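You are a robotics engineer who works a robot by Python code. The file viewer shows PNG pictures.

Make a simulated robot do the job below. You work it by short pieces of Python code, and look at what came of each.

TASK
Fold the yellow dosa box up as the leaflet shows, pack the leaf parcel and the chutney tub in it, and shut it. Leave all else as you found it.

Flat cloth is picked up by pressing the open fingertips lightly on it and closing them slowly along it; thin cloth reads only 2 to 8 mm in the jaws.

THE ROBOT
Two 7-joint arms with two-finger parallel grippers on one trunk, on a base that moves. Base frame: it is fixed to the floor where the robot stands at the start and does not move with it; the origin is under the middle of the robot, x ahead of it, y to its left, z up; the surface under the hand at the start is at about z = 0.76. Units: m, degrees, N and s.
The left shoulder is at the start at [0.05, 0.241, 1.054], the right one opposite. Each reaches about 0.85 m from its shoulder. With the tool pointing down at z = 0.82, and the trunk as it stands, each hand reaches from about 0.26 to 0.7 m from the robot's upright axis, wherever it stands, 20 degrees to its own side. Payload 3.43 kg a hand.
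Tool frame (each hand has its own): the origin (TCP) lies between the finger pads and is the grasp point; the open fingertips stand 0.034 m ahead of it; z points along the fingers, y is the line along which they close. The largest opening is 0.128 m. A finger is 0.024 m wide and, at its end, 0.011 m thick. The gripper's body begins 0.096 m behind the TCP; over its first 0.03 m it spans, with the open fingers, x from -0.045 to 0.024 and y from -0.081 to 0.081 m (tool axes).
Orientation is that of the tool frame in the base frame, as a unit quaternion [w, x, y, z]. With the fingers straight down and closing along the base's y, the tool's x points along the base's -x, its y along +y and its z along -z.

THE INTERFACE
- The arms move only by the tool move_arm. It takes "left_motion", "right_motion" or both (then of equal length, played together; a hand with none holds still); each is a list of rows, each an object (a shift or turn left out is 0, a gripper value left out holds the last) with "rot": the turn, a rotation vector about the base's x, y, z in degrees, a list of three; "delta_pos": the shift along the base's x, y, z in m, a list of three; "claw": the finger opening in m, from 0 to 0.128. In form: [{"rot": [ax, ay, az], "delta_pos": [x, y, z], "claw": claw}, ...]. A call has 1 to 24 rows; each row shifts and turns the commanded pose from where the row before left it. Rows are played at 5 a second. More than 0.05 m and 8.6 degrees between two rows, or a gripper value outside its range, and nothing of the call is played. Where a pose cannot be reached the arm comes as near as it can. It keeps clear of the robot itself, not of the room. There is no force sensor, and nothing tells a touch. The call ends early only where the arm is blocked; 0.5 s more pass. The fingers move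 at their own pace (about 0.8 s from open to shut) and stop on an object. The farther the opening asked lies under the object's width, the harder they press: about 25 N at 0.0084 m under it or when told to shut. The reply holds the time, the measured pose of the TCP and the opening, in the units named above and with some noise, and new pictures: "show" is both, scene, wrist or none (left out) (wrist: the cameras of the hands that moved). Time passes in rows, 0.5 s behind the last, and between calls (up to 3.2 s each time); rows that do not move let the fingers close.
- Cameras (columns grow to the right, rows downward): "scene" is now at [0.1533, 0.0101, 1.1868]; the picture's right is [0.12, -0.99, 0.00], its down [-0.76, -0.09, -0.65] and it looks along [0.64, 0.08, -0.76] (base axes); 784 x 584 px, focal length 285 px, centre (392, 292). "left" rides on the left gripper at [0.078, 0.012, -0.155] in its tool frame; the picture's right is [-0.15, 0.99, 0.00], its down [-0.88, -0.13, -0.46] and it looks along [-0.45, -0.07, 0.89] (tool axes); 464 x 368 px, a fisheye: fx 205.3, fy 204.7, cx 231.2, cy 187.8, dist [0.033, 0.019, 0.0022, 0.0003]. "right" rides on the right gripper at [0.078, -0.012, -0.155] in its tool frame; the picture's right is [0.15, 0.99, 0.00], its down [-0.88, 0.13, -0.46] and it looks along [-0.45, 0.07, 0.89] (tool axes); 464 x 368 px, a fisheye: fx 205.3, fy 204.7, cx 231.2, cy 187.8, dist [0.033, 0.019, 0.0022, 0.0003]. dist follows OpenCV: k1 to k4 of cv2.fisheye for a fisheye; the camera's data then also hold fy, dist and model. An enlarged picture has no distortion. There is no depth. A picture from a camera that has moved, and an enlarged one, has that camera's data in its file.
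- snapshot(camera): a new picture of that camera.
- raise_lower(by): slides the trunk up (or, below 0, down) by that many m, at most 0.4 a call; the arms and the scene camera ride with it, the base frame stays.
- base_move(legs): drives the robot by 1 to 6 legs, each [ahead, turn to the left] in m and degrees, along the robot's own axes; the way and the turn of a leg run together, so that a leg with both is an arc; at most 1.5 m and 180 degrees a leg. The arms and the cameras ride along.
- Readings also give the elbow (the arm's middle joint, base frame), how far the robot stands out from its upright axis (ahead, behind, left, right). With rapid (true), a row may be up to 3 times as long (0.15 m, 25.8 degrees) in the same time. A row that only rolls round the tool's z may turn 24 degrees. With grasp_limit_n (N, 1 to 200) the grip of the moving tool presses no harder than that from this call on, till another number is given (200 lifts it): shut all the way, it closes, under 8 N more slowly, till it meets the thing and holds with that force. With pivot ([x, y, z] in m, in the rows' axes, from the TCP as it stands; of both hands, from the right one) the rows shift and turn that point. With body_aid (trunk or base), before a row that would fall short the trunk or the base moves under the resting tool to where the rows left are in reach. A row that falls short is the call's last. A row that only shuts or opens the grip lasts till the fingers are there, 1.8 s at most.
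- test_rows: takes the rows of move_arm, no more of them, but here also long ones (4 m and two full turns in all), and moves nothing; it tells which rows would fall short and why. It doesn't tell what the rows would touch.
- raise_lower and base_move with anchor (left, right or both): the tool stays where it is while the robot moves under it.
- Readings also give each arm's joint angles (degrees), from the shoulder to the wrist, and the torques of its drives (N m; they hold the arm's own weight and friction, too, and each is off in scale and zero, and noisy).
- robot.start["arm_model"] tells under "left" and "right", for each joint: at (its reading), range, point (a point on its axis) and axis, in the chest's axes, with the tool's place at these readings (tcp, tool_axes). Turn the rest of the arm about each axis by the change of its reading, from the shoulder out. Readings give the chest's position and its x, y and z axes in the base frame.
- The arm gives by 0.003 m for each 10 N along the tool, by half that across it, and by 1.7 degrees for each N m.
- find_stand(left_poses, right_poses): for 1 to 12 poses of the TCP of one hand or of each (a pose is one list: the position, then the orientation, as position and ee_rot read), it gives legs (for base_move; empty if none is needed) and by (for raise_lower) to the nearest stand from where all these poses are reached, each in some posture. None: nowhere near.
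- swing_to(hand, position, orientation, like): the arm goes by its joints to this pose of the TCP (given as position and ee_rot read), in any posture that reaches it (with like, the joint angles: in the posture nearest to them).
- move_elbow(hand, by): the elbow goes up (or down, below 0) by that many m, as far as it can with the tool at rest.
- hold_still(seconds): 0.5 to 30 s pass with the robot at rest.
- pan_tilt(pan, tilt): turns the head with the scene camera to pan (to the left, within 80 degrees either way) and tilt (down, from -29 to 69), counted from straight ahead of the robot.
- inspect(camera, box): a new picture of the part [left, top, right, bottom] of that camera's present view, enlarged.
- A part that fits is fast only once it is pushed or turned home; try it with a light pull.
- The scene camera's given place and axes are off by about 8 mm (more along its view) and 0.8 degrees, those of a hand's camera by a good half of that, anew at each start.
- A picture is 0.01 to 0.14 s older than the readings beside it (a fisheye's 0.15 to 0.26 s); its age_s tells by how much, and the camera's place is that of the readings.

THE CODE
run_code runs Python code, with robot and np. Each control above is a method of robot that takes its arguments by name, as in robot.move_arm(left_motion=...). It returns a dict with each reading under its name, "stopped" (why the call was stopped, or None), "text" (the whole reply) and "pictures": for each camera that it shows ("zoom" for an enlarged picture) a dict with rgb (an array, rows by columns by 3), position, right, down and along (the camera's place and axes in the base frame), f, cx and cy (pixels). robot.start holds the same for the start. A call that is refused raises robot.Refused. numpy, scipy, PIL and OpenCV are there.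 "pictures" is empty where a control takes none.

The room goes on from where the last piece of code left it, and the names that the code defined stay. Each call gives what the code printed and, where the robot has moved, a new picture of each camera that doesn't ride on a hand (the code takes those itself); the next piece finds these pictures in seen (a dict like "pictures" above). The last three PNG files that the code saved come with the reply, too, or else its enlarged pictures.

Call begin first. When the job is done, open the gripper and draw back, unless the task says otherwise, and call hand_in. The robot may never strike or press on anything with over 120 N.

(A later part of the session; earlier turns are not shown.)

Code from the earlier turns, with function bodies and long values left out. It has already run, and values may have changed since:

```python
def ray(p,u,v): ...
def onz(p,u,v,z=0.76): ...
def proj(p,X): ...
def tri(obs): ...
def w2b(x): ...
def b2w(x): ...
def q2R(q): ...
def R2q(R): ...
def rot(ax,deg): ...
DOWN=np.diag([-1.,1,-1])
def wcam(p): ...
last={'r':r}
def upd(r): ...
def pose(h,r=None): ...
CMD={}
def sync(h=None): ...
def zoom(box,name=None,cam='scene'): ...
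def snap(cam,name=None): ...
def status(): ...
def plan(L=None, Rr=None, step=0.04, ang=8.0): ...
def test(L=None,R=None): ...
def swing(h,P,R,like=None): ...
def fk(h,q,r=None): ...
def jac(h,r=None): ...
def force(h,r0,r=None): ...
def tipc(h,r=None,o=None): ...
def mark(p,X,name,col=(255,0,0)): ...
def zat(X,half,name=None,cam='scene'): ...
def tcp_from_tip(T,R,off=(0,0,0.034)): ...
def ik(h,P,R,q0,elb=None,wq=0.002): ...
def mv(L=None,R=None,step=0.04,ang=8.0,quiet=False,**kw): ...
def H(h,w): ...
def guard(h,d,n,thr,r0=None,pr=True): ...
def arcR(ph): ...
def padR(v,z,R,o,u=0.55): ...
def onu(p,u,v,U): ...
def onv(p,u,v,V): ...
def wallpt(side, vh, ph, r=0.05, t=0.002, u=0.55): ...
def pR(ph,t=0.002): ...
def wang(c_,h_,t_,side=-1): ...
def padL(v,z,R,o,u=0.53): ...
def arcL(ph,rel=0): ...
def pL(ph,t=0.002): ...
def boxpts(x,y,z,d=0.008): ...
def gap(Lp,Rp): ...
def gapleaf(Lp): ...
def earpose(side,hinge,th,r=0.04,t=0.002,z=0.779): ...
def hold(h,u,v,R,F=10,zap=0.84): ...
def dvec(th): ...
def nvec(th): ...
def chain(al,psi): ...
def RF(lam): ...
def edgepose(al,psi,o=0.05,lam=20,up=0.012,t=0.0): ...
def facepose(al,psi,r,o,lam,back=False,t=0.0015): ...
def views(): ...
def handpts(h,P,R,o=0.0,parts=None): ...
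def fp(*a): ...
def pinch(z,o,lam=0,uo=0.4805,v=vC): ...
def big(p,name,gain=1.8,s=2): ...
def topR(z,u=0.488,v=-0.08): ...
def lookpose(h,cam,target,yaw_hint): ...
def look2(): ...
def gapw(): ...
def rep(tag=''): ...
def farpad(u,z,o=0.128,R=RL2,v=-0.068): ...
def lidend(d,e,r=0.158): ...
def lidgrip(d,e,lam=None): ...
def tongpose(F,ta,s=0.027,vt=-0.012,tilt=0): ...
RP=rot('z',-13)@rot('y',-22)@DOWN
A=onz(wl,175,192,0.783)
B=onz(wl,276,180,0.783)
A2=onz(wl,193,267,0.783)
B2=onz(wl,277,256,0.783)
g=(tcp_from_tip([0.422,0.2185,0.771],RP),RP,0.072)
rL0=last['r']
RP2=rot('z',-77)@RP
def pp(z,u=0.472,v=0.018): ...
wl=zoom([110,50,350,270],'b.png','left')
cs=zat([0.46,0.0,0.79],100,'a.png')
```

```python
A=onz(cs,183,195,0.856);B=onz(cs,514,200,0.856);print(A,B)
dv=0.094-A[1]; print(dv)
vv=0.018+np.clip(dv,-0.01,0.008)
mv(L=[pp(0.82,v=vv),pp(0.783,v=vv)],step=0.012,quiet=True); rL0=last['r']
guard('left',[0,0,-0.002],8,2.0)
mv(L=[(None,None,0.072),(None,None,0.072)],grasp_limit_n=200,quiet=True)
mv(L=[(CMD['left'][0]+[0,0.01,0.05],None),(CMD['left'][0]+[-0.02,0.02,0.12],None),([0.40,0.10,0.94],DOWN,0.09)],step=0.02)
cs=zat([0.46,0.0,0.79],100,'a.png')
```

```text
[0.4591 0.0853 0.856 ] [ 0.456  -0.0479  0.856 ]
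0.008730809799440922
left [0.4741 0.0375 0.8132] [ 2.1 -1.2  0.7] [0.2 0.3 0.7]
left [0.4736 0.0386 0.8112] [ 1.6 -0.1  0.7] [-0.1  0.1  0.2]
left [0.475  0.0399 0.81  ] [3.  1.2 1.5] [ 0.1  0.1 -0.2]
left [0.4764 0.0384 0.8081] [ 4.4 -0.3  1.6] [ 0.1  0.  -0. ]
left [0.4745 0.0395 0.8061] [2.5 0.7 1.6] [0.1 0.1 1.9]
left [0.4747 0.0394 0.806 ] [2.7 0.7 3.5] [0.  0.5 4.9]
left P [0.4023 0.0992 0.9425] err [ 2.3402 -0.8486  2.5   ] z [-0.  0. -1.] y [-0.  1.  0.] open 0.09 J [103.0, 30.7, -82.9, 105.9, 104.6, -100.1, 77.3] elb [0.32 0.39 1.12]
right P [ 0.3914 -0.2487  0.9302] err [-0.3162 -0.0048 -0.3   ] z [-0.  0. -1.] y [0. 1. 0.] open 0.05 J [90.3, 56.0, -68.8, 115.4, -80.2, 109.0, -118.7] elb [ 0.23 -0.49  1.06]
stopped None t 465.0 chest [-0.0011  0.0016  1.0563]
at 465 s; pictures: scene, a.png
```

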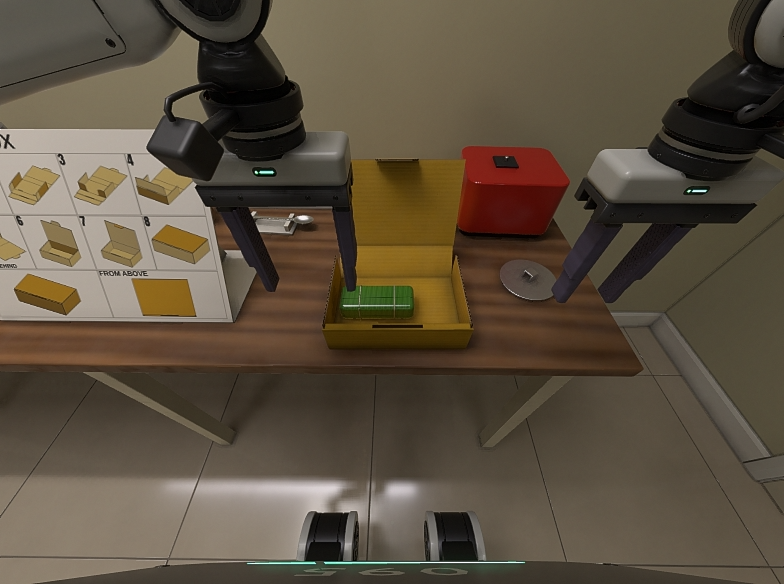

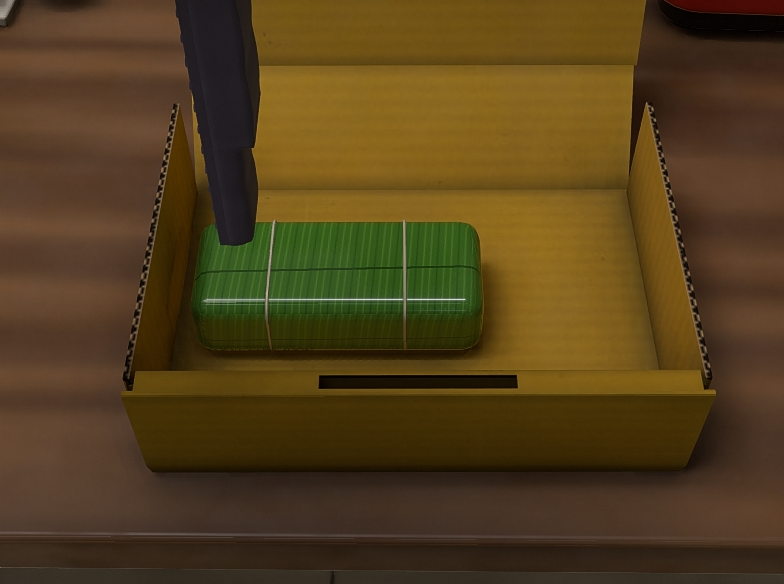

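```python
mv(L=[([0.34,0.20,0.95],DOWN,0.1)],R=[([0.34,-0.22,0.94],DOWN)],quiet=True)
r=upd(robot.base_move(legs=[[-0.22,0],[0,90]])); print(r['stopped'],r['robot x, y, heading'])
r=upd(robot.pan_tilt(pan=0,tilt=35))
```

```text
None [-0.2291, 0.0171, 69.5]
at 473 s; pictures: scene
```

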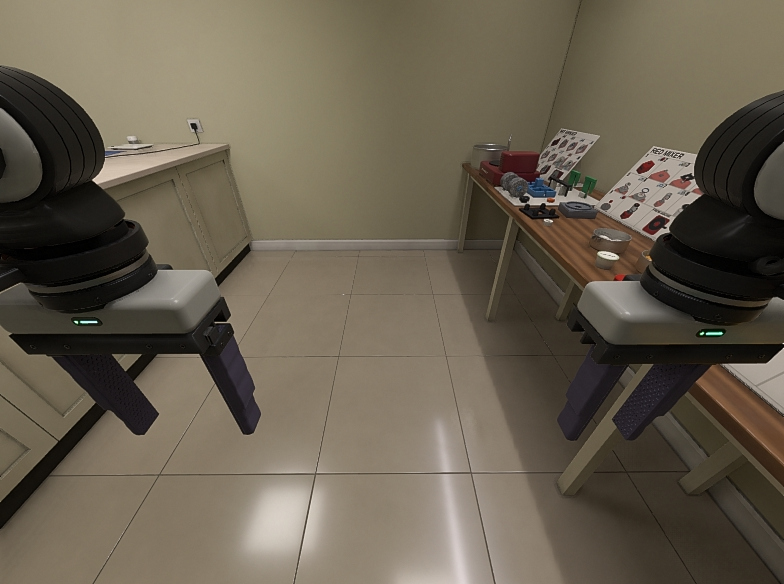

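```python
s5=wcam(seen['scene']); print(onz(s5,50,475,0),onz(s5,250,248,0),onz(s5,567,493,0),onz(s5,490,320,0),onz(s5,606,266,0.76))
assert onz(s5,50,475,0)[0]<-0.95
r=upd(robot.base_move(legs=[[0.80,0],[0,-88.8],[0.17,0]])); print(r['stopped'],r['robot x, y, heading']); sync(); status()
r=upd(robot.pan_tilt(pan=10,tilt=48))
```

```text
[-1.526   0.6866  0.    ] [-1.5193  2.6463  0.    ] [0.4374 0.5918 0.    ] [0.4452 1.5669 0.    ] [0.4749 0.9407 0.76  ]
None [0.2023, 0.7082, -19.3]
left P [0.3048 0.996  0.9511] err [0. 0. 0.] z [ 0.  0. -1.] y [-0.  1.  0.] open 0.0997 J [105.4, 52.4, -79.4, 123.4, 110.8, -103.5, 74.5] elb [0.21 1.27 1.11]
right P [0.3044 0.5737 0.9412] err [0. 0. 0.] z [ 0.  0. -1.] y [-0.  1.  0.] open 0.05 J [99.1, 56.3, -74.2, 125.1, -71.8, 105.9, -108.1] elb [0.2  0.31 1.09]
stopped None t 482.6 chest [-0.0364  0.7944  1.0529]
at 484 s; pictures: scene
```

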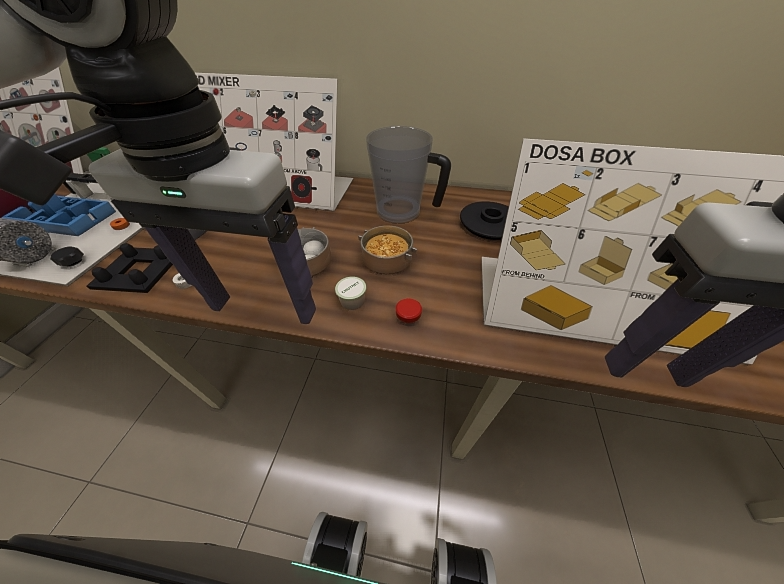

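```python
ct=zoom([310,250,430,340],'a.png')
mv(L=[([0.45,0.94,0.90],DOWN,0.1)])
wl=zoom([150,110,310,270],'b.png','left')
```

```text
left P [0.4514 0.941  0.9003] err [1.3642 0.9636 0.3   ] z [-0.  0. -1.] y [-0.  1.  0.] open 0.0997 J [97.7, 32.4, -86.2, 91.1, 96.8, -98.1, 59.6] elb [0.29 1.19 1.09]
right P [0.3049 0.5738 0.9412] err [0.505  0.0709 0.    ] z [ 0.  0. -1.] y [-0.  1.  0.] open 0.05 J [99.0, 56.4, -74.3, 125.2, -72.0, 105.8, -108.1] elb [0.2  0.31 1.09]
stopped None t 485.3 chest [-0.0368  0.7936  1.0538]
at 485 s; pictures: scene, a.png, b.png
```

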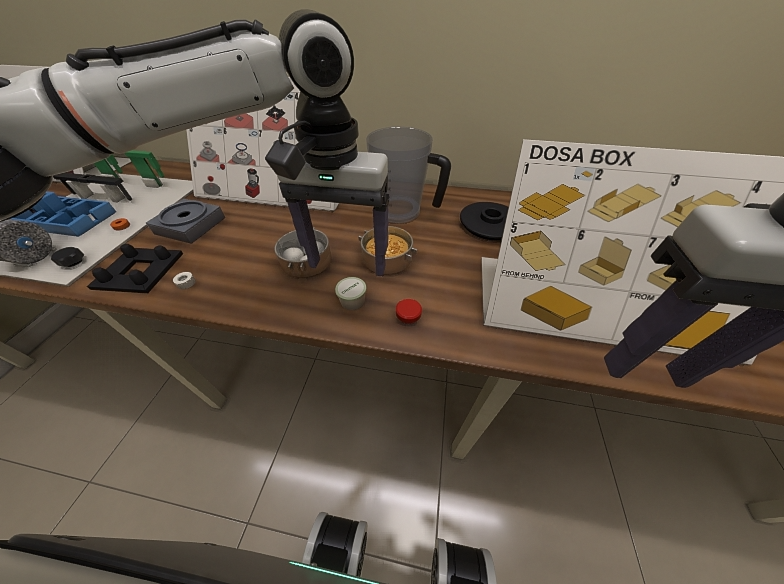

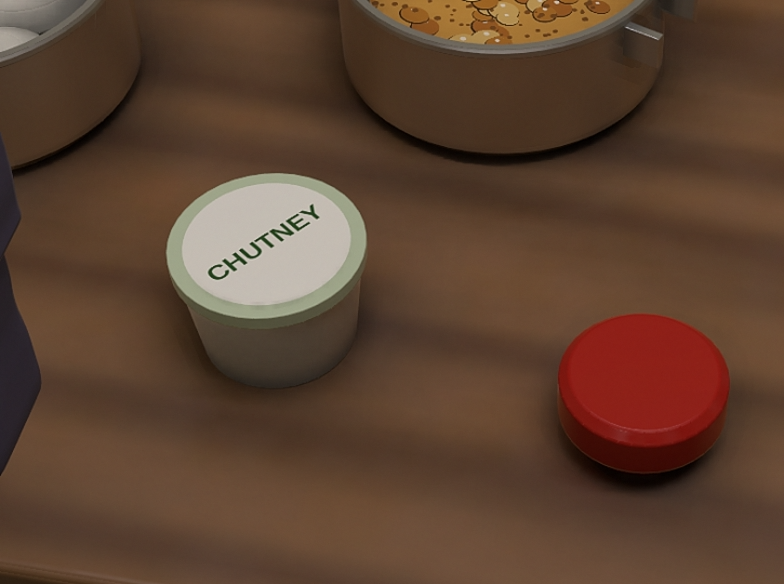

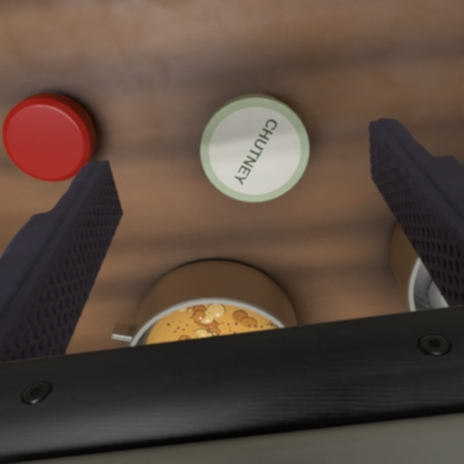

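```python
X,res=tri([(ct,266.5,245),(wl,255,149.5)]); print(X,res)
for z in (0.795,0.80,0.805):
    print(z,onz(ct,266.5,245,z),np.linalg.norm(onz(ct,167,248,z)-onz(ct,367,242,z)),onz(wl,255,149.5,z),np.linalg.norm(onz(wl,200,150,z)-onz(wl,310,149,z)))
print('bottom front',onz(ct,278,388,0.7605))
TB=np.array([X[0]+0.001,X[1]-0.002])
mv(L=[([TB[0],TB[1],0.86],DOWN,0.085)],quiet=True); rL0=last['r']
wl=zoom([150,110,310,270],'b.png','left')
mv(L=[([TB[0],TB[1],0.802],DOWN,0.085)],step=0.012); print(force('left',rL0))
wl2=zoom([150,110,310,270],'c.png','left'); c=zat([TB[0],TB[1],0.78],50,'a.png')
```

```text
[0.4624 0.9493 0.7976] [0. 0.]
0.795 [0.4647 0.9502 0.795 ] 0.05786982749378487 [0.4633 0.9493 0.795 ] 0.05552648686609345
0.8 [0.4603 0.9484 0.8   ] 0.05713487921471725 [0.4616 0.9493 0.8   ] 0.05445743629108205
0.805 [0.4559 0.9466 0.805 ] 0.05639993093564972 [0.4598 0.9493 0.805 ] 0.05338838571607065
bottom front [0.44   0.9436 0.7605]
left P [0.4647 0.9476 0.802 ] err [1.312  0.3809 0.    ] z [-0.  0. -1.] y [-0.  1.  0.] open 0.0849 J [89.9, 32.9, -91.8, 90.1, 89.9, -88.4, 57.3] elb [0.29 1.19 1.05]
right P [0.3062 0.5736 0.9405] err [ 1.8689 -0.1932 -0.7   ] z [ 0.  0. -1.] y [0. 1. 0.] open 0.05 J [99.6, 56.2, -73.9, 124.7, -71.3, 106.4, -108.0] elb [0.2  0.31 1.09]
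stopped None t 488.2 chest [-0.0358  0.7965  1.0502]
[-0.163   0.0991  0.3975]
at 488 s; pictures: scene, b.png, c.png, a.png
```

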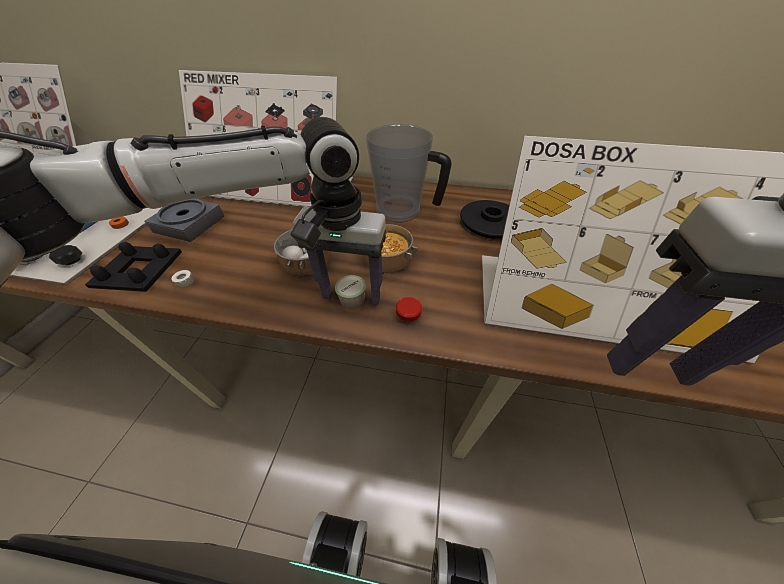

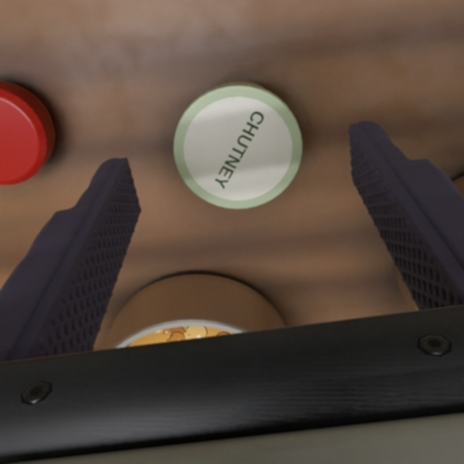

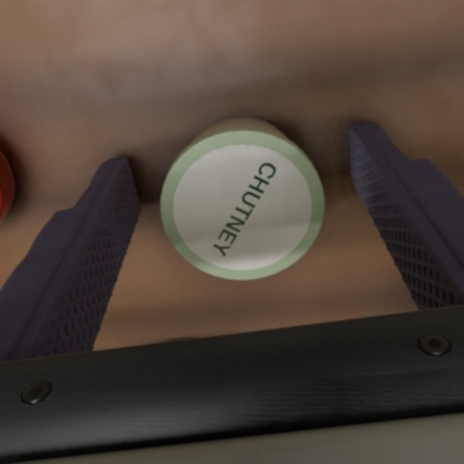

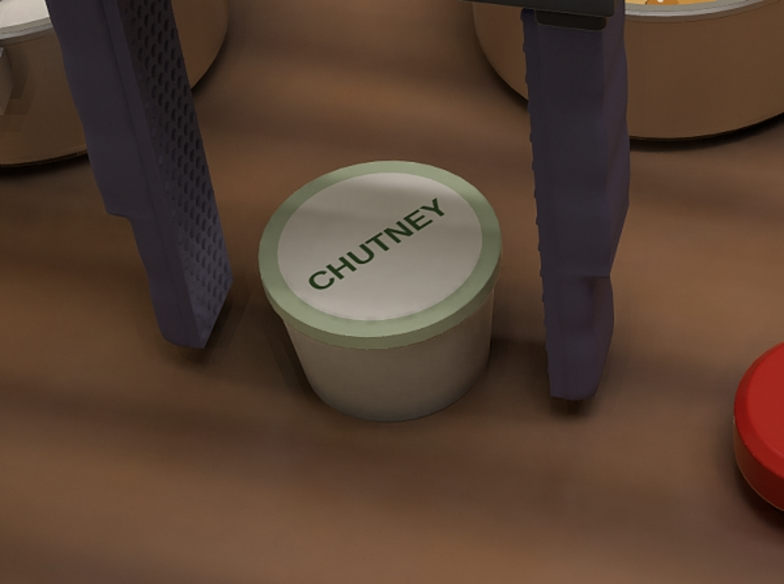

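```python
mv(L=[(None,None,0.0)],grasp_limit_n=10)
mv(L=[(CMD['left'][0]+[0,0,0.05],None),([0.40,0.96,0.93],None),([0.31,0.98,0.95],None)],step=0.02)
wl2=zoom([150,110,310,270],'c.png','left')
```

```text
left P [0.4637 0.9471 0.8014] err [ 0.3399 -0.1715 -0.6   ] z [-0.  0. -1.] y [-0.  1.  0.] open 0.0566 J [89.7, 32.9, -91.8, 90.1, 89.8, -88.3, 57.3] elb [0.29 1.19 1.05]
right P [0.3063 0.5737 0.94  ] err [ 1.9302 -0.0657 -1.2   ] z [ 0.  0. -1.] y [-0.  1.  0.] open 0.05 J [99.5, 56.2, -73.9, 124.7, -71.3, 106.3, -108.0] elb [0.2  0.31 1.09]
stopped None t 490.1 chest [-0.0357  0.7965  1.0502]
left P [0.3112 0.9808 0.9492] err [ 1.2274  0.7843 -0.8   ] z [-0.  0. -1.] y [-0.  1.  0.] open 0.0563 J [104.8, 49.1, -79.3, 122.2, 110.4, -103.1, 76.5] elb [0.22 1.26 1.11]
right P [0.3065 0.5737 0.94  ] err [ 2.152 -0.094 -1.2  ] z [ 0.  0. -1.] y [-0.  1.  0.] open 0.05 J [99.2, 56.3, -74.1, 125.0, -71.8, 106.0, -108.1] elb [0.2  0.3  1.09]
stopped None t 493.4 chest [-0.0348  0.7949  1.0524]
at 493 s; pictures: scene, c.png
```

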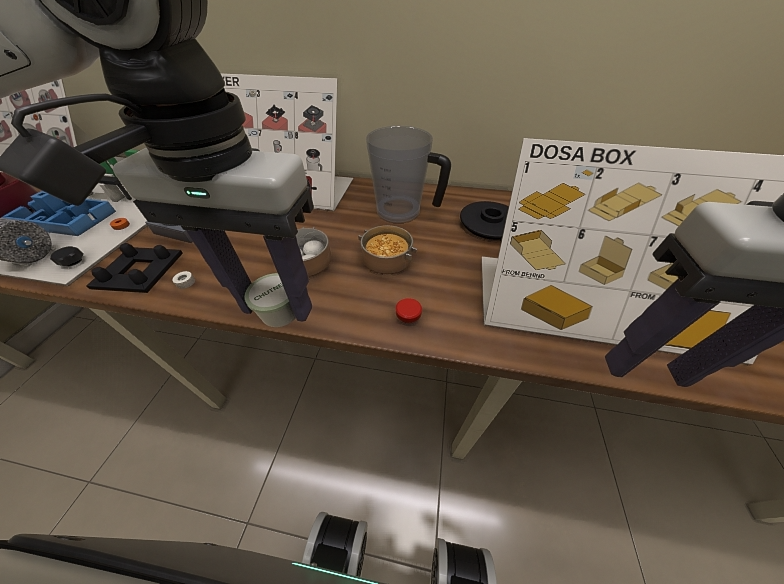

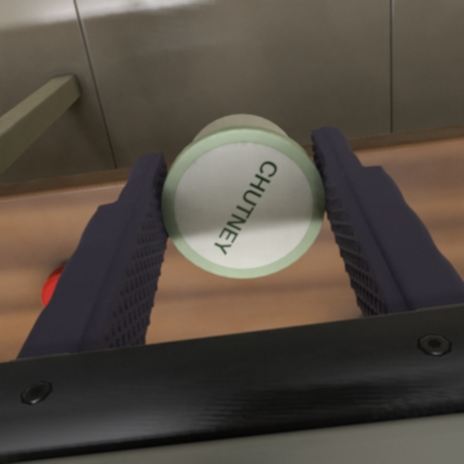

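```python
r=upd(robot.base_move(legs=[[-0.18,0],[0,90],[-0.80,0],[0,-90]])); print(r['stopped'],r['robot x, y, heading'],b2w(r['chest position']))
hd=r['robot x, y, heading'][2]; cu=b2w(r['chest position'])[0]
r=upd(robot.base_move(legs=[[0,float(-19.3-hd)],[float(0.04-cu),0]] if abs(hd+19.3)>0.7 else [[float(0.04-cu),0]])); print(r['stopped']); sync(); status()
r=upd(robot.pan_tilt(pan=0,tilt=50))
cs=zat([0.46,0.0,0.79],110,'a.png')
```

```text
None [-0.2316, 0.0211, -19.7] [-0.2166  0.0041  1.0524]
None
left P [0.3852 0.1855 0.9506] err [0. 0. 0.] z [ 0.    0.01 -1.  ] y [0.   1.   0.01] open 0.0563 J [104.8, 49.0, -79.3, 122.3, 110.2, -103.1, 76.7] elb [0.3  0.46 1.11]
right P [ 0.3798 -0.2204  0.9405] err [0. 0. 0.] z [ 0.  0. -1.] y [0. 1. 0.] open 0.05 J [99.1, 56.3, -74.0, 125.0, -71.8, 106.0, -108.0] elb [ 0.27 -0.49  1.09]
stopped None t 508.4 chest [0.0392 0.0025 1.0516]
at 509 s; pictures: scene, a.png
```

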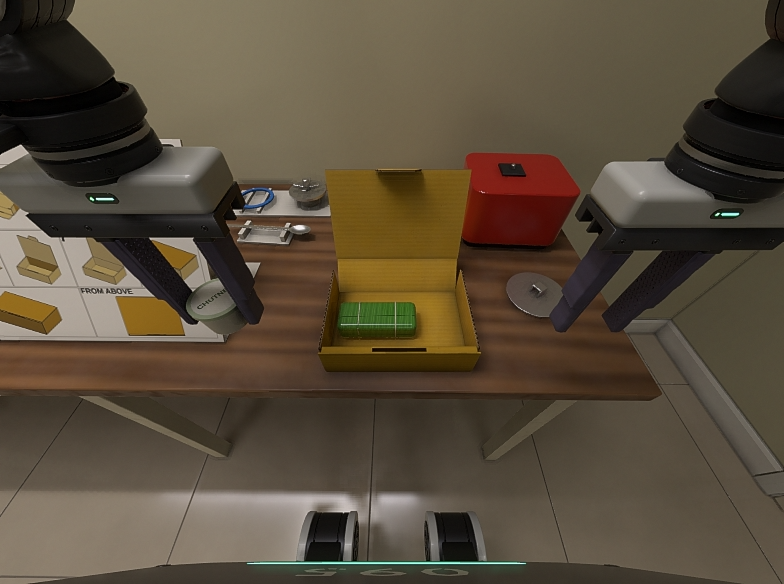

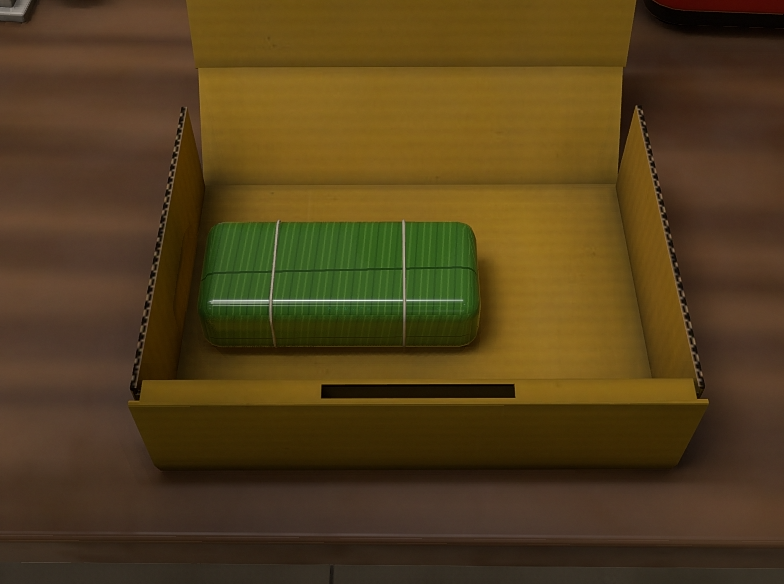

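```python
print(onz(cs,205,185,0.763),onz(cs,617,184,0.763),onz(cs,480,300,0.78))
RT=RF(0)
mv(R=[([0.38,-0.36,0.94],DOWN)],quiet=True)
mv(L=[([0.43,0.03,0.93],rot('z',-45)@DOWN),([0.472,-0.080,0.90],RT),([0.472,-0.080,0.875],RT)],step=0.025)
wl=zoom([130,80,330,280],'b.png','left'); cs=zat([0.46,-0.04,0.79],90,'a.png')
```

```text
[0.5485 0.1025 0.763 ] [ 0.5485 -0.1215  0.763 ] [ 0.4623 -0.0408  0.78  ]
left P [ 0.4726 -0.0799  0.8729] err [ 0.566   0.0995 -2.1   ] z [-0.  0. -1.] y [ 1.  0. -0.] open 0.0563 J [94.5, -2.3, -85.0, 76.5, 93.3, -95.7, -10.5] elb [0.4  0.21 1.08]
right P [ 0.3802 -0.3616  0.9419] err [ 0.1687 -1.5686  1.9   ] z [ 0.  0. -1.] y [0. 1. 0.] open 0.05 J [95.0, 78.8, -69.9, 120.2, -75.9, 110.9, -135.9] elb [ 0.17 -0.54  1.07]
stopped None t 514.6 chest [0.0396 0.0024 1.0511]
at 515 s; pictures: scene, b.png, a.png
```

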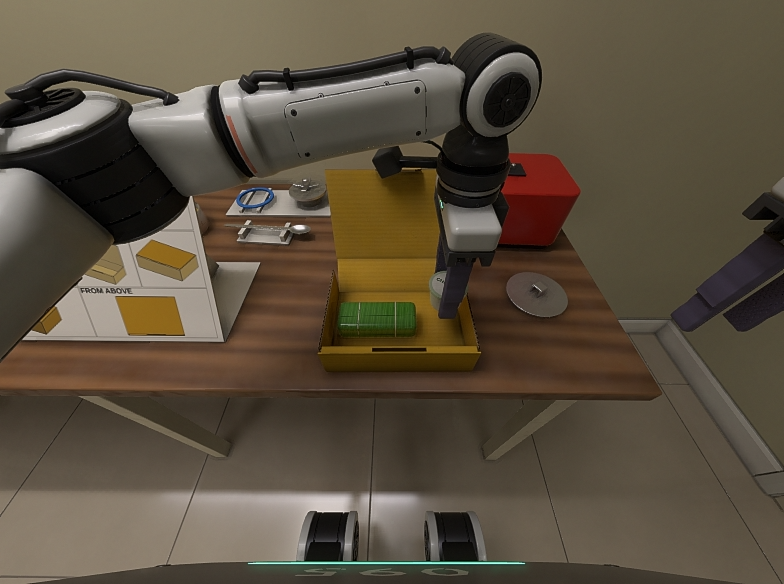

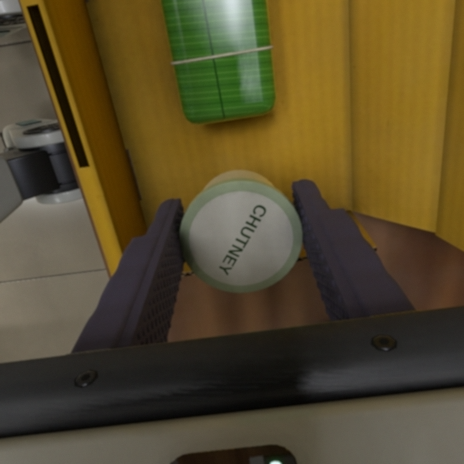

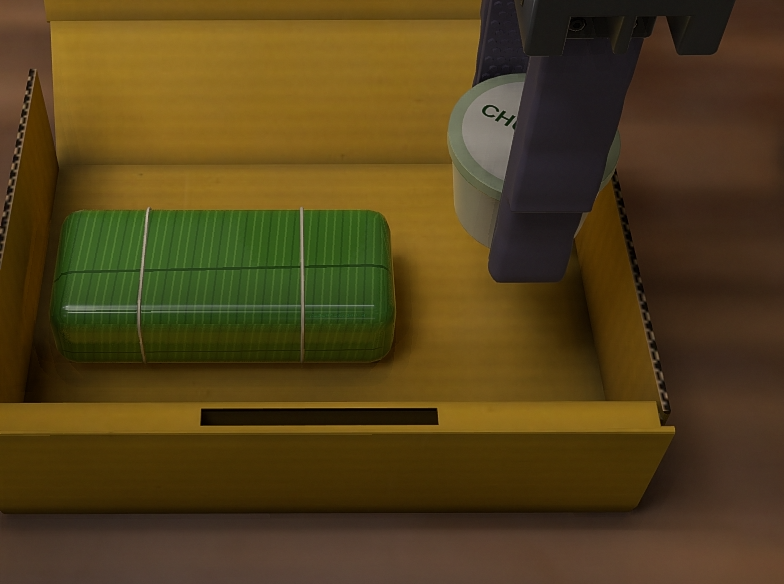

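```python
mv(L=[([0.472,-0.082,0.84],RT),([0.472,-0.082,0.812],RT)],step=0.012,quiet=True)
guard('left',[0,0,-0.002],7,1.8)
mv(L=[(None,None,0.075),(None,None,0.075)],grasp_limit_n=200,quiet=True)
mv(L=[(CMD['left'][0]+[0,0,0.06],None),([0.46,-0.07,0.91],None),([0.42,0.10,0.93],DOWN,0.0)],step=0.025)
cs=zat([0.48,0.0,0.81],120,'a.png')
```

```text
left [ 0.472  -0.0822  0.81  ] [ 0.  -0.2  0. ] [-0.1  0.3  0.6]
left [ 0.4736 -0.0821  0.8076] [ 1.6 -0.1 -0.4] [-0.2  0.2  0.2]
left [ 0.473  -0.0824  0.8054] [ 1.  -0.4 -0.6] [-0.   0.3  0.2]
left [ 0.4729 -0.0813  0.8041] [0.9 0.7 0.1] [-0.5  0.5  2.8]
left P [0.4206 0.0995 0.9302] err [ 0.5518 -0.5103  0.2   ] z [ 0. -0. -1.] y [-0.  1. -0.] open 0.0001 J [101.7, 32.1, -81.6, 111.6, 104.6, -99.4, 81.9] elb [0.36 0.39 1.11]
right P [ 0.3802 -0.3616  0.9419] err [ 0.1687 -1.5686  1.9   ] z [ 0.  0. -1.] y [0. 1. 0.] open 0.05 J [95.5, 78.8, -70.4, 120.2, -75.9, 110.8, -136.0] elb [ 0.17 -0.54  1.07]
stopped None t 523.4 chest [0.0392 0.0026 1.0518]
at 523 s; pictures: scene, a.png
```

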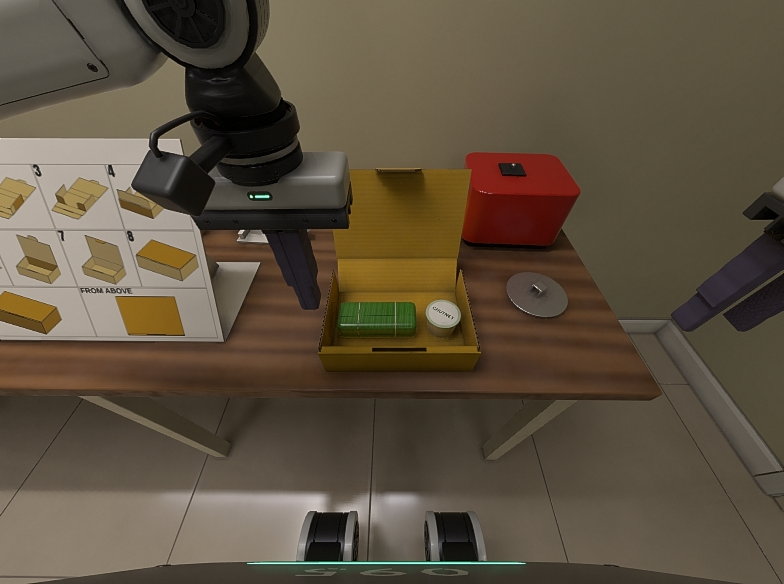

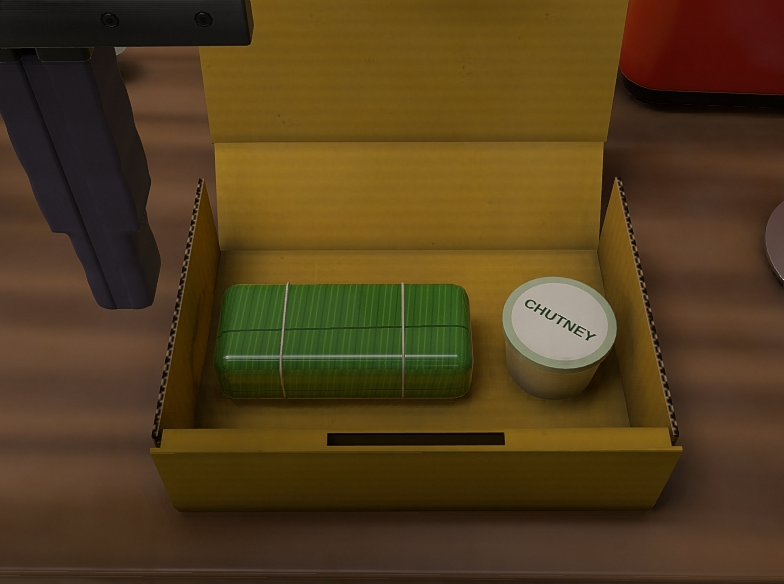

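```python
for k,v in {'slotFarL':(328,433),'slotNearL':(327,446),'slotFarR':(504,432),'slotNearR':(505,445),'Bouter':(415,450),'Cinner':(415,429)}.items(): print(k,onz(cs,*v,0.8255))
print('D',onz(cs,220,250,0.763),onz(cs,598,249,0.763))
DD=np.array([0.5505,-0.012,0.7615])
def ldir(a): a=np.radians(a); return np.array([np.cos(a),0,np.sin(a)])
def lidpt(d,e,r=0.10,t=0.0015): return DD+0.0637*ldir(d)+r*ldir(d+e)+t*ldir(d+e-90)
RC=rot('x',33)@RF(0)
def push(d,e,r=0.10,t=0.0015): return tcp_from_tip(lidpt(d,e,r,t),RC,(-0.011,-0.010,0.0335)),RC,0.0
RS=rot('y',-25)@DOWN
def stop(u=0.3868,z=0.8262,o=0.10): return tcp_from_tip([u,-0.012,z],RS,(-0.006,0,0.034)),RS,o
print(ik('left',*stop()[:2],np.array(last['r']['left_joint angles'])))
for de in [(55,22),(75,35),(88,50),(89,60),(89,70),(89,76)]:
    p_=push(*de); print(de,p_[0],gap(stop(),p_),ik('right',p_[0],RC,np.array([95,35,-85,80,-60,85,-50.]))[::3])
```

```text
slotFarL [0.3923 0.0291 0.8255]
slotNearL [0.386  0.0292 0.8255]
slotFarR [ 0.3925 -0.0472  0.8255]
slotNearR [ 0.3862 -0.0472  0.8255]
Bouter [ 0.384  -0.0085  0.8255]
Cinner [ 0.3941 -0.0087  0.8255]
D [0.5488 0.1028 0.763 ] [ 0.5488 -0.1214  0.763 ]
(array([ 97.7,   6.5, -91.6, 126.3,  74.1, -97.3, 119.2]), np.float64(0.0), np.float64(0.0), array([0.4 , 0.26, 1.09]))
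(55, 22) [ 0.621  -0.021   0.9449] 0.161 (array([ 97. ,  19.8, -84.6,  60.2, -63.2,  78.3, -49.8]), array([ 0.38, -0.33,  1.09]))
(75, 35) [ 0.5442 -0.021   0.9516] 0.091 (array([ 98.1,  30.7, -84.1,  85.6, -65. ,  73.2, -35.5]), array([ 0.36, -0.38,  1.09]))
(88, 50) [ 0.4894 -0.021   0.9273] 0.033 (array([ 96.3,  36.9, -84.8, 101.4, -68.8,  68. , -26.9]), array([ 0.35, -0.41,  1.08]))
(89, 60) [ 0.4767 -0.021   0.9121] 0.017 (array([ 94.8,  38.3, -85.4, 105.1, -70.9,  66.1, -25.1]), array([ 0.34, -0.42,  1.07]))
(89, 70) [ 0.4688 -0.021   0.8965] 0.015 (array([ 93.2,  39.1, -86.1, 107.4, -73. ,  64.4, -24.1]), array([ 0.34, -0.42,  1.07]))
(89, 76) [ 0.4654 -0.021   0.8866] 0.015 (array([ 92.1,  39.5, -86.5, 108.5, -74.3,  63.4, -23.7]), array([ 0.34, -0.42,  1.06]))
at 523 s; pictures: none, as the robot has not moved
```

```python
RC=rot('x',40)@RF(0)
def push(d,e,r=0.094,t=0.0015): return tcp_from_tip(lidpt(d,e,r,t),RC,(-0.011,-0.010,0.0335)),RC,0.0
print([gap(stop(),push(*de)) for de in [(88,50),(89,60),(89,76)]])
mv(L=[([0.38,0.02,0.92],RS,0.10),stop(z=0.86),stop(z=0.836)],quiet=True); rL0=last['r']
guard('left',[0,0,-0.002],12,6,pr=True)
P,R,_=push(55,22,t=0.03)
mv(R=[([0.48,-0.25,1.02],RC,0.0),([0.62,-0.12,1.05],RC),(P+[0,-0.04,0.075],RC),(P,RC)])
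rR0=last['r']
wl=zoom([130,60,330,260],'b.png','left'); snap('right','c.png');
```

```text
[np.float64(0.041), np.float64(0.031), np.float64(0.021)]
left [ 0.3688 -0.012   0.8623] [1.8 0.  0. ] [-1.2  0.3  1.3]
left [ 0.3682 -0.0109  0.8598] [ 1.2  1.1 -0.5] [-1.5  0.2  2.2]
left [ 0.3681 -0.0121  0.8583] [ 1.1 -0.1  0. ] [-0.1 -0.4 -0.5]
left [ 0.3685 -0.01    0.8554] [ 1.5  2.  -0.9] [-1.6  0.3  2.3]
left [ 0.3683 -0.0112  0.8542] [ 1.3  0.8 -0.1] [-1.2  0.1  1.6]
left [ 0.3671 -0.0101  0.8512] [ 0.1  1.9 -1.1] [-1.   0.1  1.2]
left [ 0.3675 -0.0119  0.8513] [0.5 0.1 1. ] [-1.9  0.7  4.6]
left [ 0.3674 -0.0118  0.8511] [0.4 0.2 2.8] [-2.   1.   8.7]
left P [ 0.3673 -0.0119  0.851 ] err [0.2737 0.1193 2.7212] z [ 0.43  0.   -0.9 ] y [0. 1. 0.] open 0.0997 J [101.8, 6.0, -96.2, 126.6, 74.7, -92.1, 121.3] elb [0.4  0.26 1.12]
right P [ 0.6459 -0.0262  0.932 ] err [-1.5548 -1.1004  0.7446] z [-0.    0.64 -0.77] y [ 1.  0. -0.] open 0.0 J [90.9, 19.0, -78.7, 52.7, -62.8, 77.6, -58.0] elb [ 0.39 -0.32  1.07]
stopped None t 534.6 chest [0.0391 0.0031 1.0578]
at 535 s; pictures: scene, b.png, c.png
```

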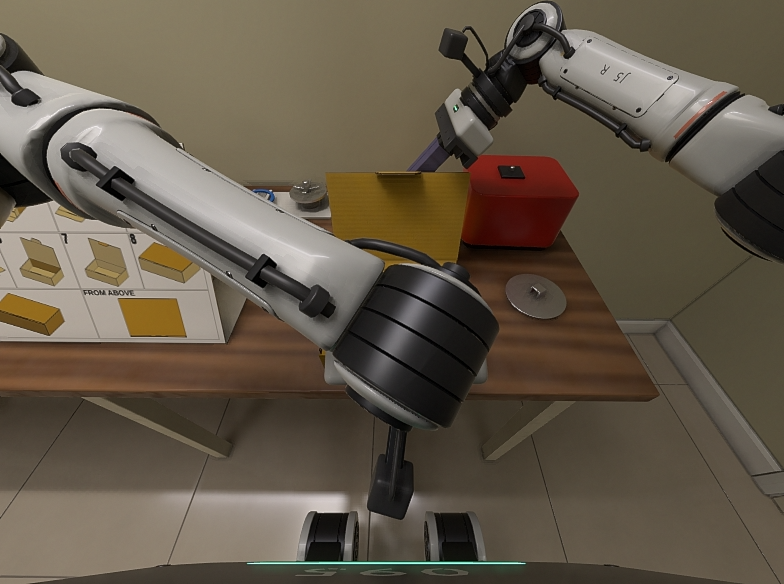

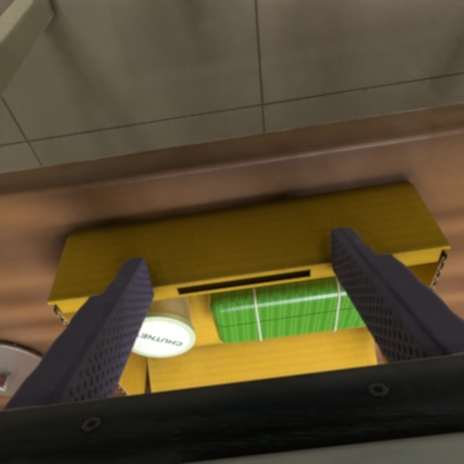

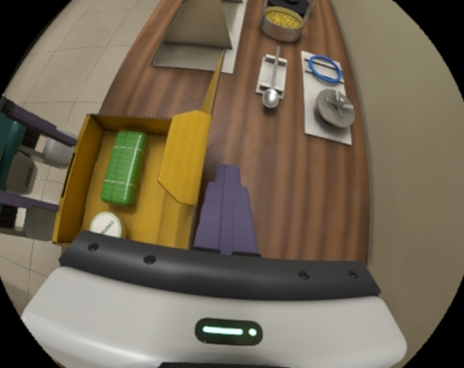

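```python
mv(R=[push(55,22,t=0.012),push(55,22)],step=0.008,quiet=True)
for d,e in [(61,25),(67,29),(73,33),(79,38),(84,43),(87,49),(88,55),(88,60),(88,65)]:
    mv(R=[push(d,e)],quiet=True,step=0.008); print(d,e,force('right',rR0).round(1),force('left',rL0).round(1))
wl=zoom([130,60,330,260],'b.png','left'); snap('right','c.png');
```

```text
61 25 [-0.3 -0.3  0.2] [-1.6  0.   8.2]
67 29 [-0.4  0.1 -1. ] [-1.8  0.   8.2]
73 33 [-0.6 -0.3  0. ] [-1.6  0.2  8. ]
79 38 [-0.5 -0.   0.6] [-1.5 -0.1  7.6]
84 43 [-1.1 -0.9  1.7] [-1.2  0.1  7.3]
87 49 [-0.7 -2.1  2. ] [-1.5  0.3  7.7]
88 55 [-0.2 -1.2  1.7] [-1.8  0.3  8.3]
88 60 [-0.3 -1.5  1.8] [-1.7  0.2  7.8]
88 65 [-0.5 -1.7  2.4] [-1.6  0.6  7.6]
at 544 s; pictures: scene, b.png, c.png
```

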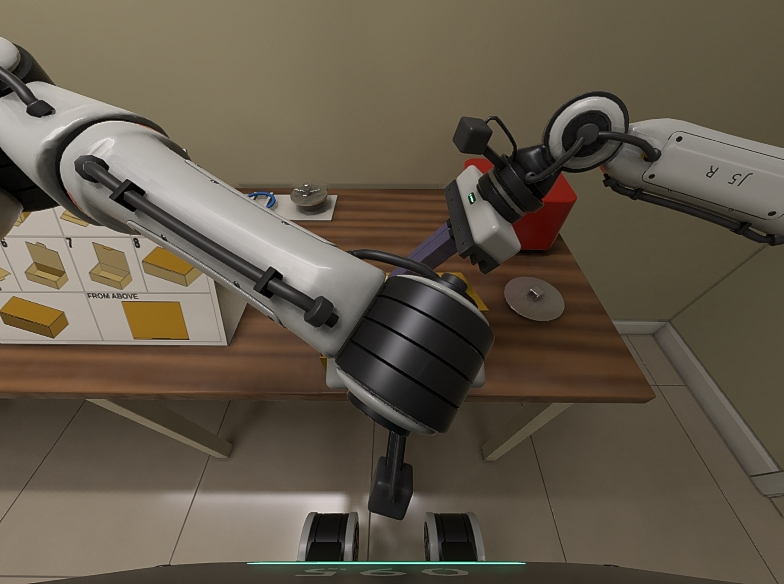

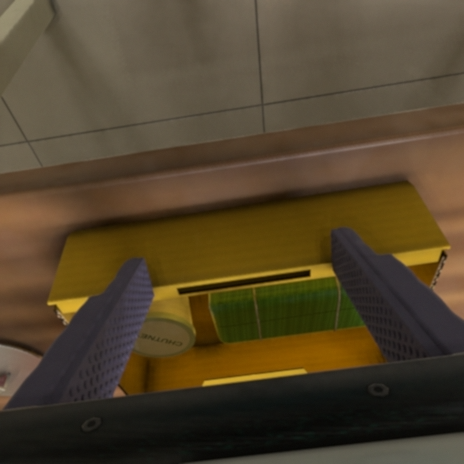

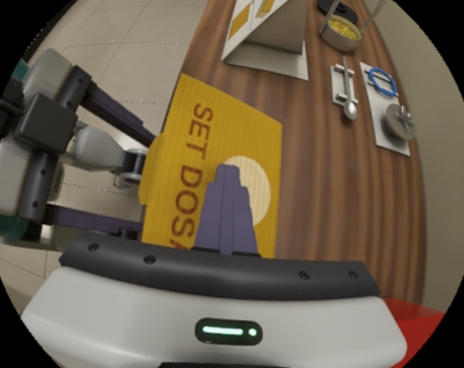

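```python
for d,e in [(88,69),(87.5,73)]:
    mv(R=[push(d,e)],quiet=True,step=0.008); print(d,e,force('right',rR0).round(1),force('left',rL0).round(1))
wl=zoom([130,60,330,260],'b.png','left')
mv(L=[(CMD['left'][0]+[0,0,0.005],None),(CMD['left'][0]+[-0.025,0,0.025],None)],quiet=True,step=0.01)
# side view pose: camera about in line with the slot
RV=rot('x',-62)@DOWN
PV=np.array([0.39,0.155,0.84])+[0.055,0,0]
for cand in (PV,):
    print(cand+RV@[0.078,0.012,-0.155],gapleaf((cand,RV,0.1)),handpts('left',cand,RV,0.1)[:,2].min(),ik('left',cand,RV,np.array(last['r']['left_joint angles'])))
RV=rot('z',18)@rot('x',-60)@DOWN
for cand in (np.array([0.40,0.15,0.84]),):
    print(cand+RV@[0.078,0.012,-0.155],gapleaf((cand,RV,0.0)),handpts('left',cand,RV,0.0)[:,2].min(),ik('left',cand,RV,np.array(last['r']['left_joint angles'])))
wl=zoom([130,60,330,260],'c.png','left')
```

```text
88 69 [ 0.1 -2.5  3. ] [-2.1  0.3  8.5]
87.5 73 [-1.3 -2.3  3.6] [-1.4  0.1  7.5]
STOPPED None [('left hand out of reach, approached as far as the arm can', "row 4 (row 4: the arm would meet the robot's body; short by 0.003 m and 0.0 degrees)")]
left P [ 0.3516 -0.0111  0.8667] err [ 9.6385  0.8952 -6.5788] z [ 0.42  0.   -0.91] y [0. 1. 0.] open 0.0998 J [102.5, 4.8, -94.3, 128.3, 77.0, -93.8, 123.7] elb [0.39 0.25 1.13]
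right P [ 0.474  -0.0252  0.8923] err [-1.2176 -0.059   1.6357] z [-0.    0.64 -0.77] y [ 1.  0. -0.] open 0.0 J [84.4, 43.0, -81.6, 107.7, -73.4, 60.1, -30.3] elb [ 0.33 -0.43  1.05]
stopped None t 546.6 chest [0.0391 0.0018 1.0643]
Traceback (most recent call last):
  File "code109", line 4, in <module>
    mv(L=[(CMD['left'][0]+[0,0,0.005],None),(CMD['left'][0]+[-0.025,0,0.025],None)],quiet=True,step=0.01)
    ~~^^^^^^^^^^^^^^^^^^^^^^^^^^^^^^^^^^^^^^^^^^^^^^^^^^^^^^^^^^^^^^^^^^^^^^^^^^^^^^^^^^^^^^^^^^^^^^^^^^^
  File "code21", line 10, in mv
    raise RuntimeError('move ended early')
RuntimeError: move ended early
at 547 s; pictures: scene, b.png
```

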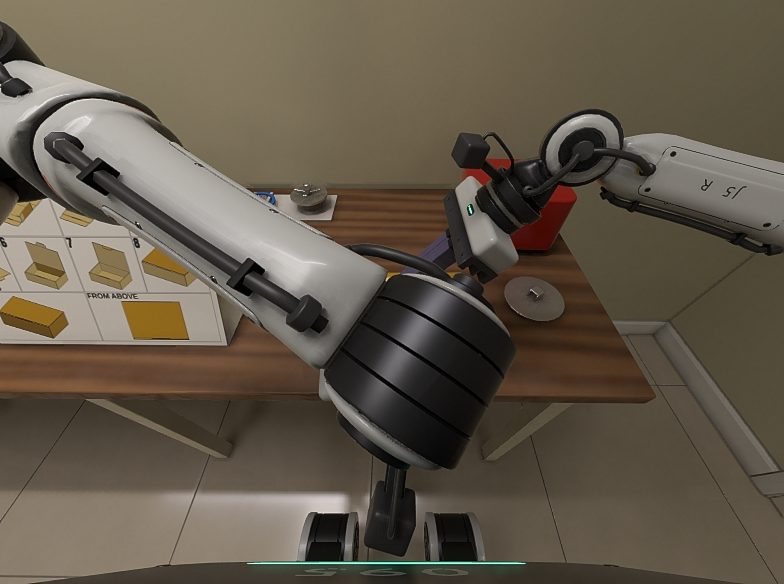

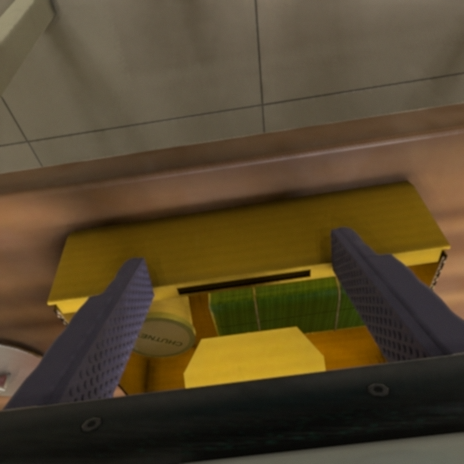

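```python
RV=rot('z',5)@rot('x',-70)@RF(0)
PV=np.array([0.355,0.165,0.845])
print(PV+RV@[0.078,0.012,-0.155],gapleaf((PV,RV,0.09)),handpts('left',PV,RV,0.09)[:,2].min())
way=[([0.354,0.04,0.875],rot('y',-18)@DOWN),([0.35,0.17,0.89],rot('y',-10)@DOWN),([0.34,0.18,0.90],rot('z',-45)@rot('x',-20)@DOWN),([0.345,0.175,0.89],rot('x',-40)@RF(0)),(PV,RV,0.09)]
print([ (gap((np.array(w[0]),w[1],0.1),pose('right')),gapleaf((np.array(w[0]),w[1],0.1))) for w in way])
test(L=way)
mv(L=way[:2],step=0.02)
cs=zat([0.40,-0.01,0.84],70,'a.png')
```

```text
[0.3519 0.3377 0.8247] 0.052 0.7959251955997015
[(np.float64(0.035), np.float64(0.193)), (np.float64(0.14), np.float64(0.115)), (np.float64(0.184), np.float64(0.092)), (np.float64(0.149), np.float64(0.096)), (np.float64(0.138), np.float64(0.052))]
every row is in reach
left P [0.3489 0.1685 0.8898] err [-1.0801 -1.5079 -0.2   ] z [ 0.18 -0.   -0.98] y [ 0.  1. -0.] open 0.0998 J [100.9, 50.8, -85.1, 141.8, 94.6, -92.8, 91.2] elb [0.3  0.47 1.1 ]
right P [ 0.4741 -0.0254  0.8921] err [-1.024  -0.3091  1.4357] z [-0.    0.64 -0.77] y [ 1.  0. -0.] open 0.0 J [84.1, 42.9, -80.5, 107.7, -73.6, 60.9, -29.9] elb [ 0.33 -0.44  1.04]
stopped None t 549.1 chest [0.0388 0.003  1.0603]
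at 549 s; pictures: scene, a.png
```

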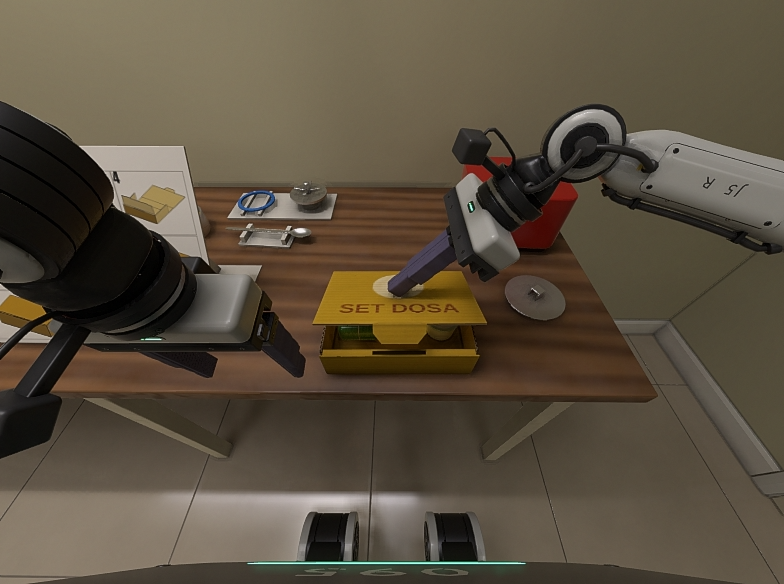

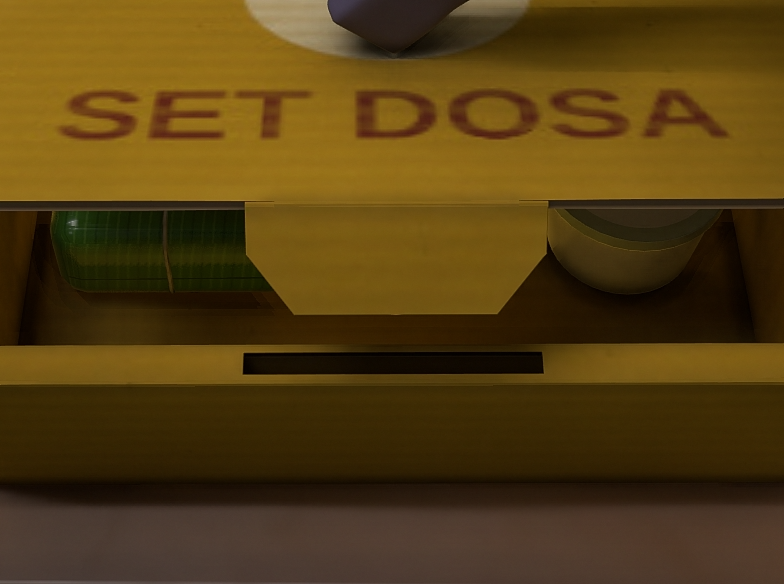

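```python
RV=rot('z',2)@rot('x',-70)@RF(0); PV=np.array([0.37,0.175,0.885])
print(PV+RV@[0.078,0.012,-0.155],gapleaf((PV,RV,0.06)))
mv(L=way[2:4]+[(PV,RV,0.06)])
wl=zat([0.39,0.0,0.84],30,None,'left'); big(wl,'b.png',1.6)
```

```text
[0.376  0.3476 0.8647] 0.052
left P [0.3705 0.1744 0.8842] err [ 0.4624 -0.5531 -0.8   ] z [ 0.03 -0.94 -0.34] y [ 1.    0.03 -0.01] open 0.0595 J [59.9, 87.8, -79.3, 122.6, 155.3, -49.1, -93.3] elb [0.12 0.55 1.05]
right P [ 0.4742 -0.0254  0.892 ] err [-0.9296 -0.276   1.3357] z [-0.    0.64 -0.77] y [ 1.  0. -0.] open 0.0 J [84.1, 42.9, -80.5, 107.7, -73.6, 60.9, -29.9] elb [ 0.33 -0.44  1.04]
stopped None t 553.3 chest [0.0389 0.003  1.0603]
at 553 s; pictures: scene, b.png
```

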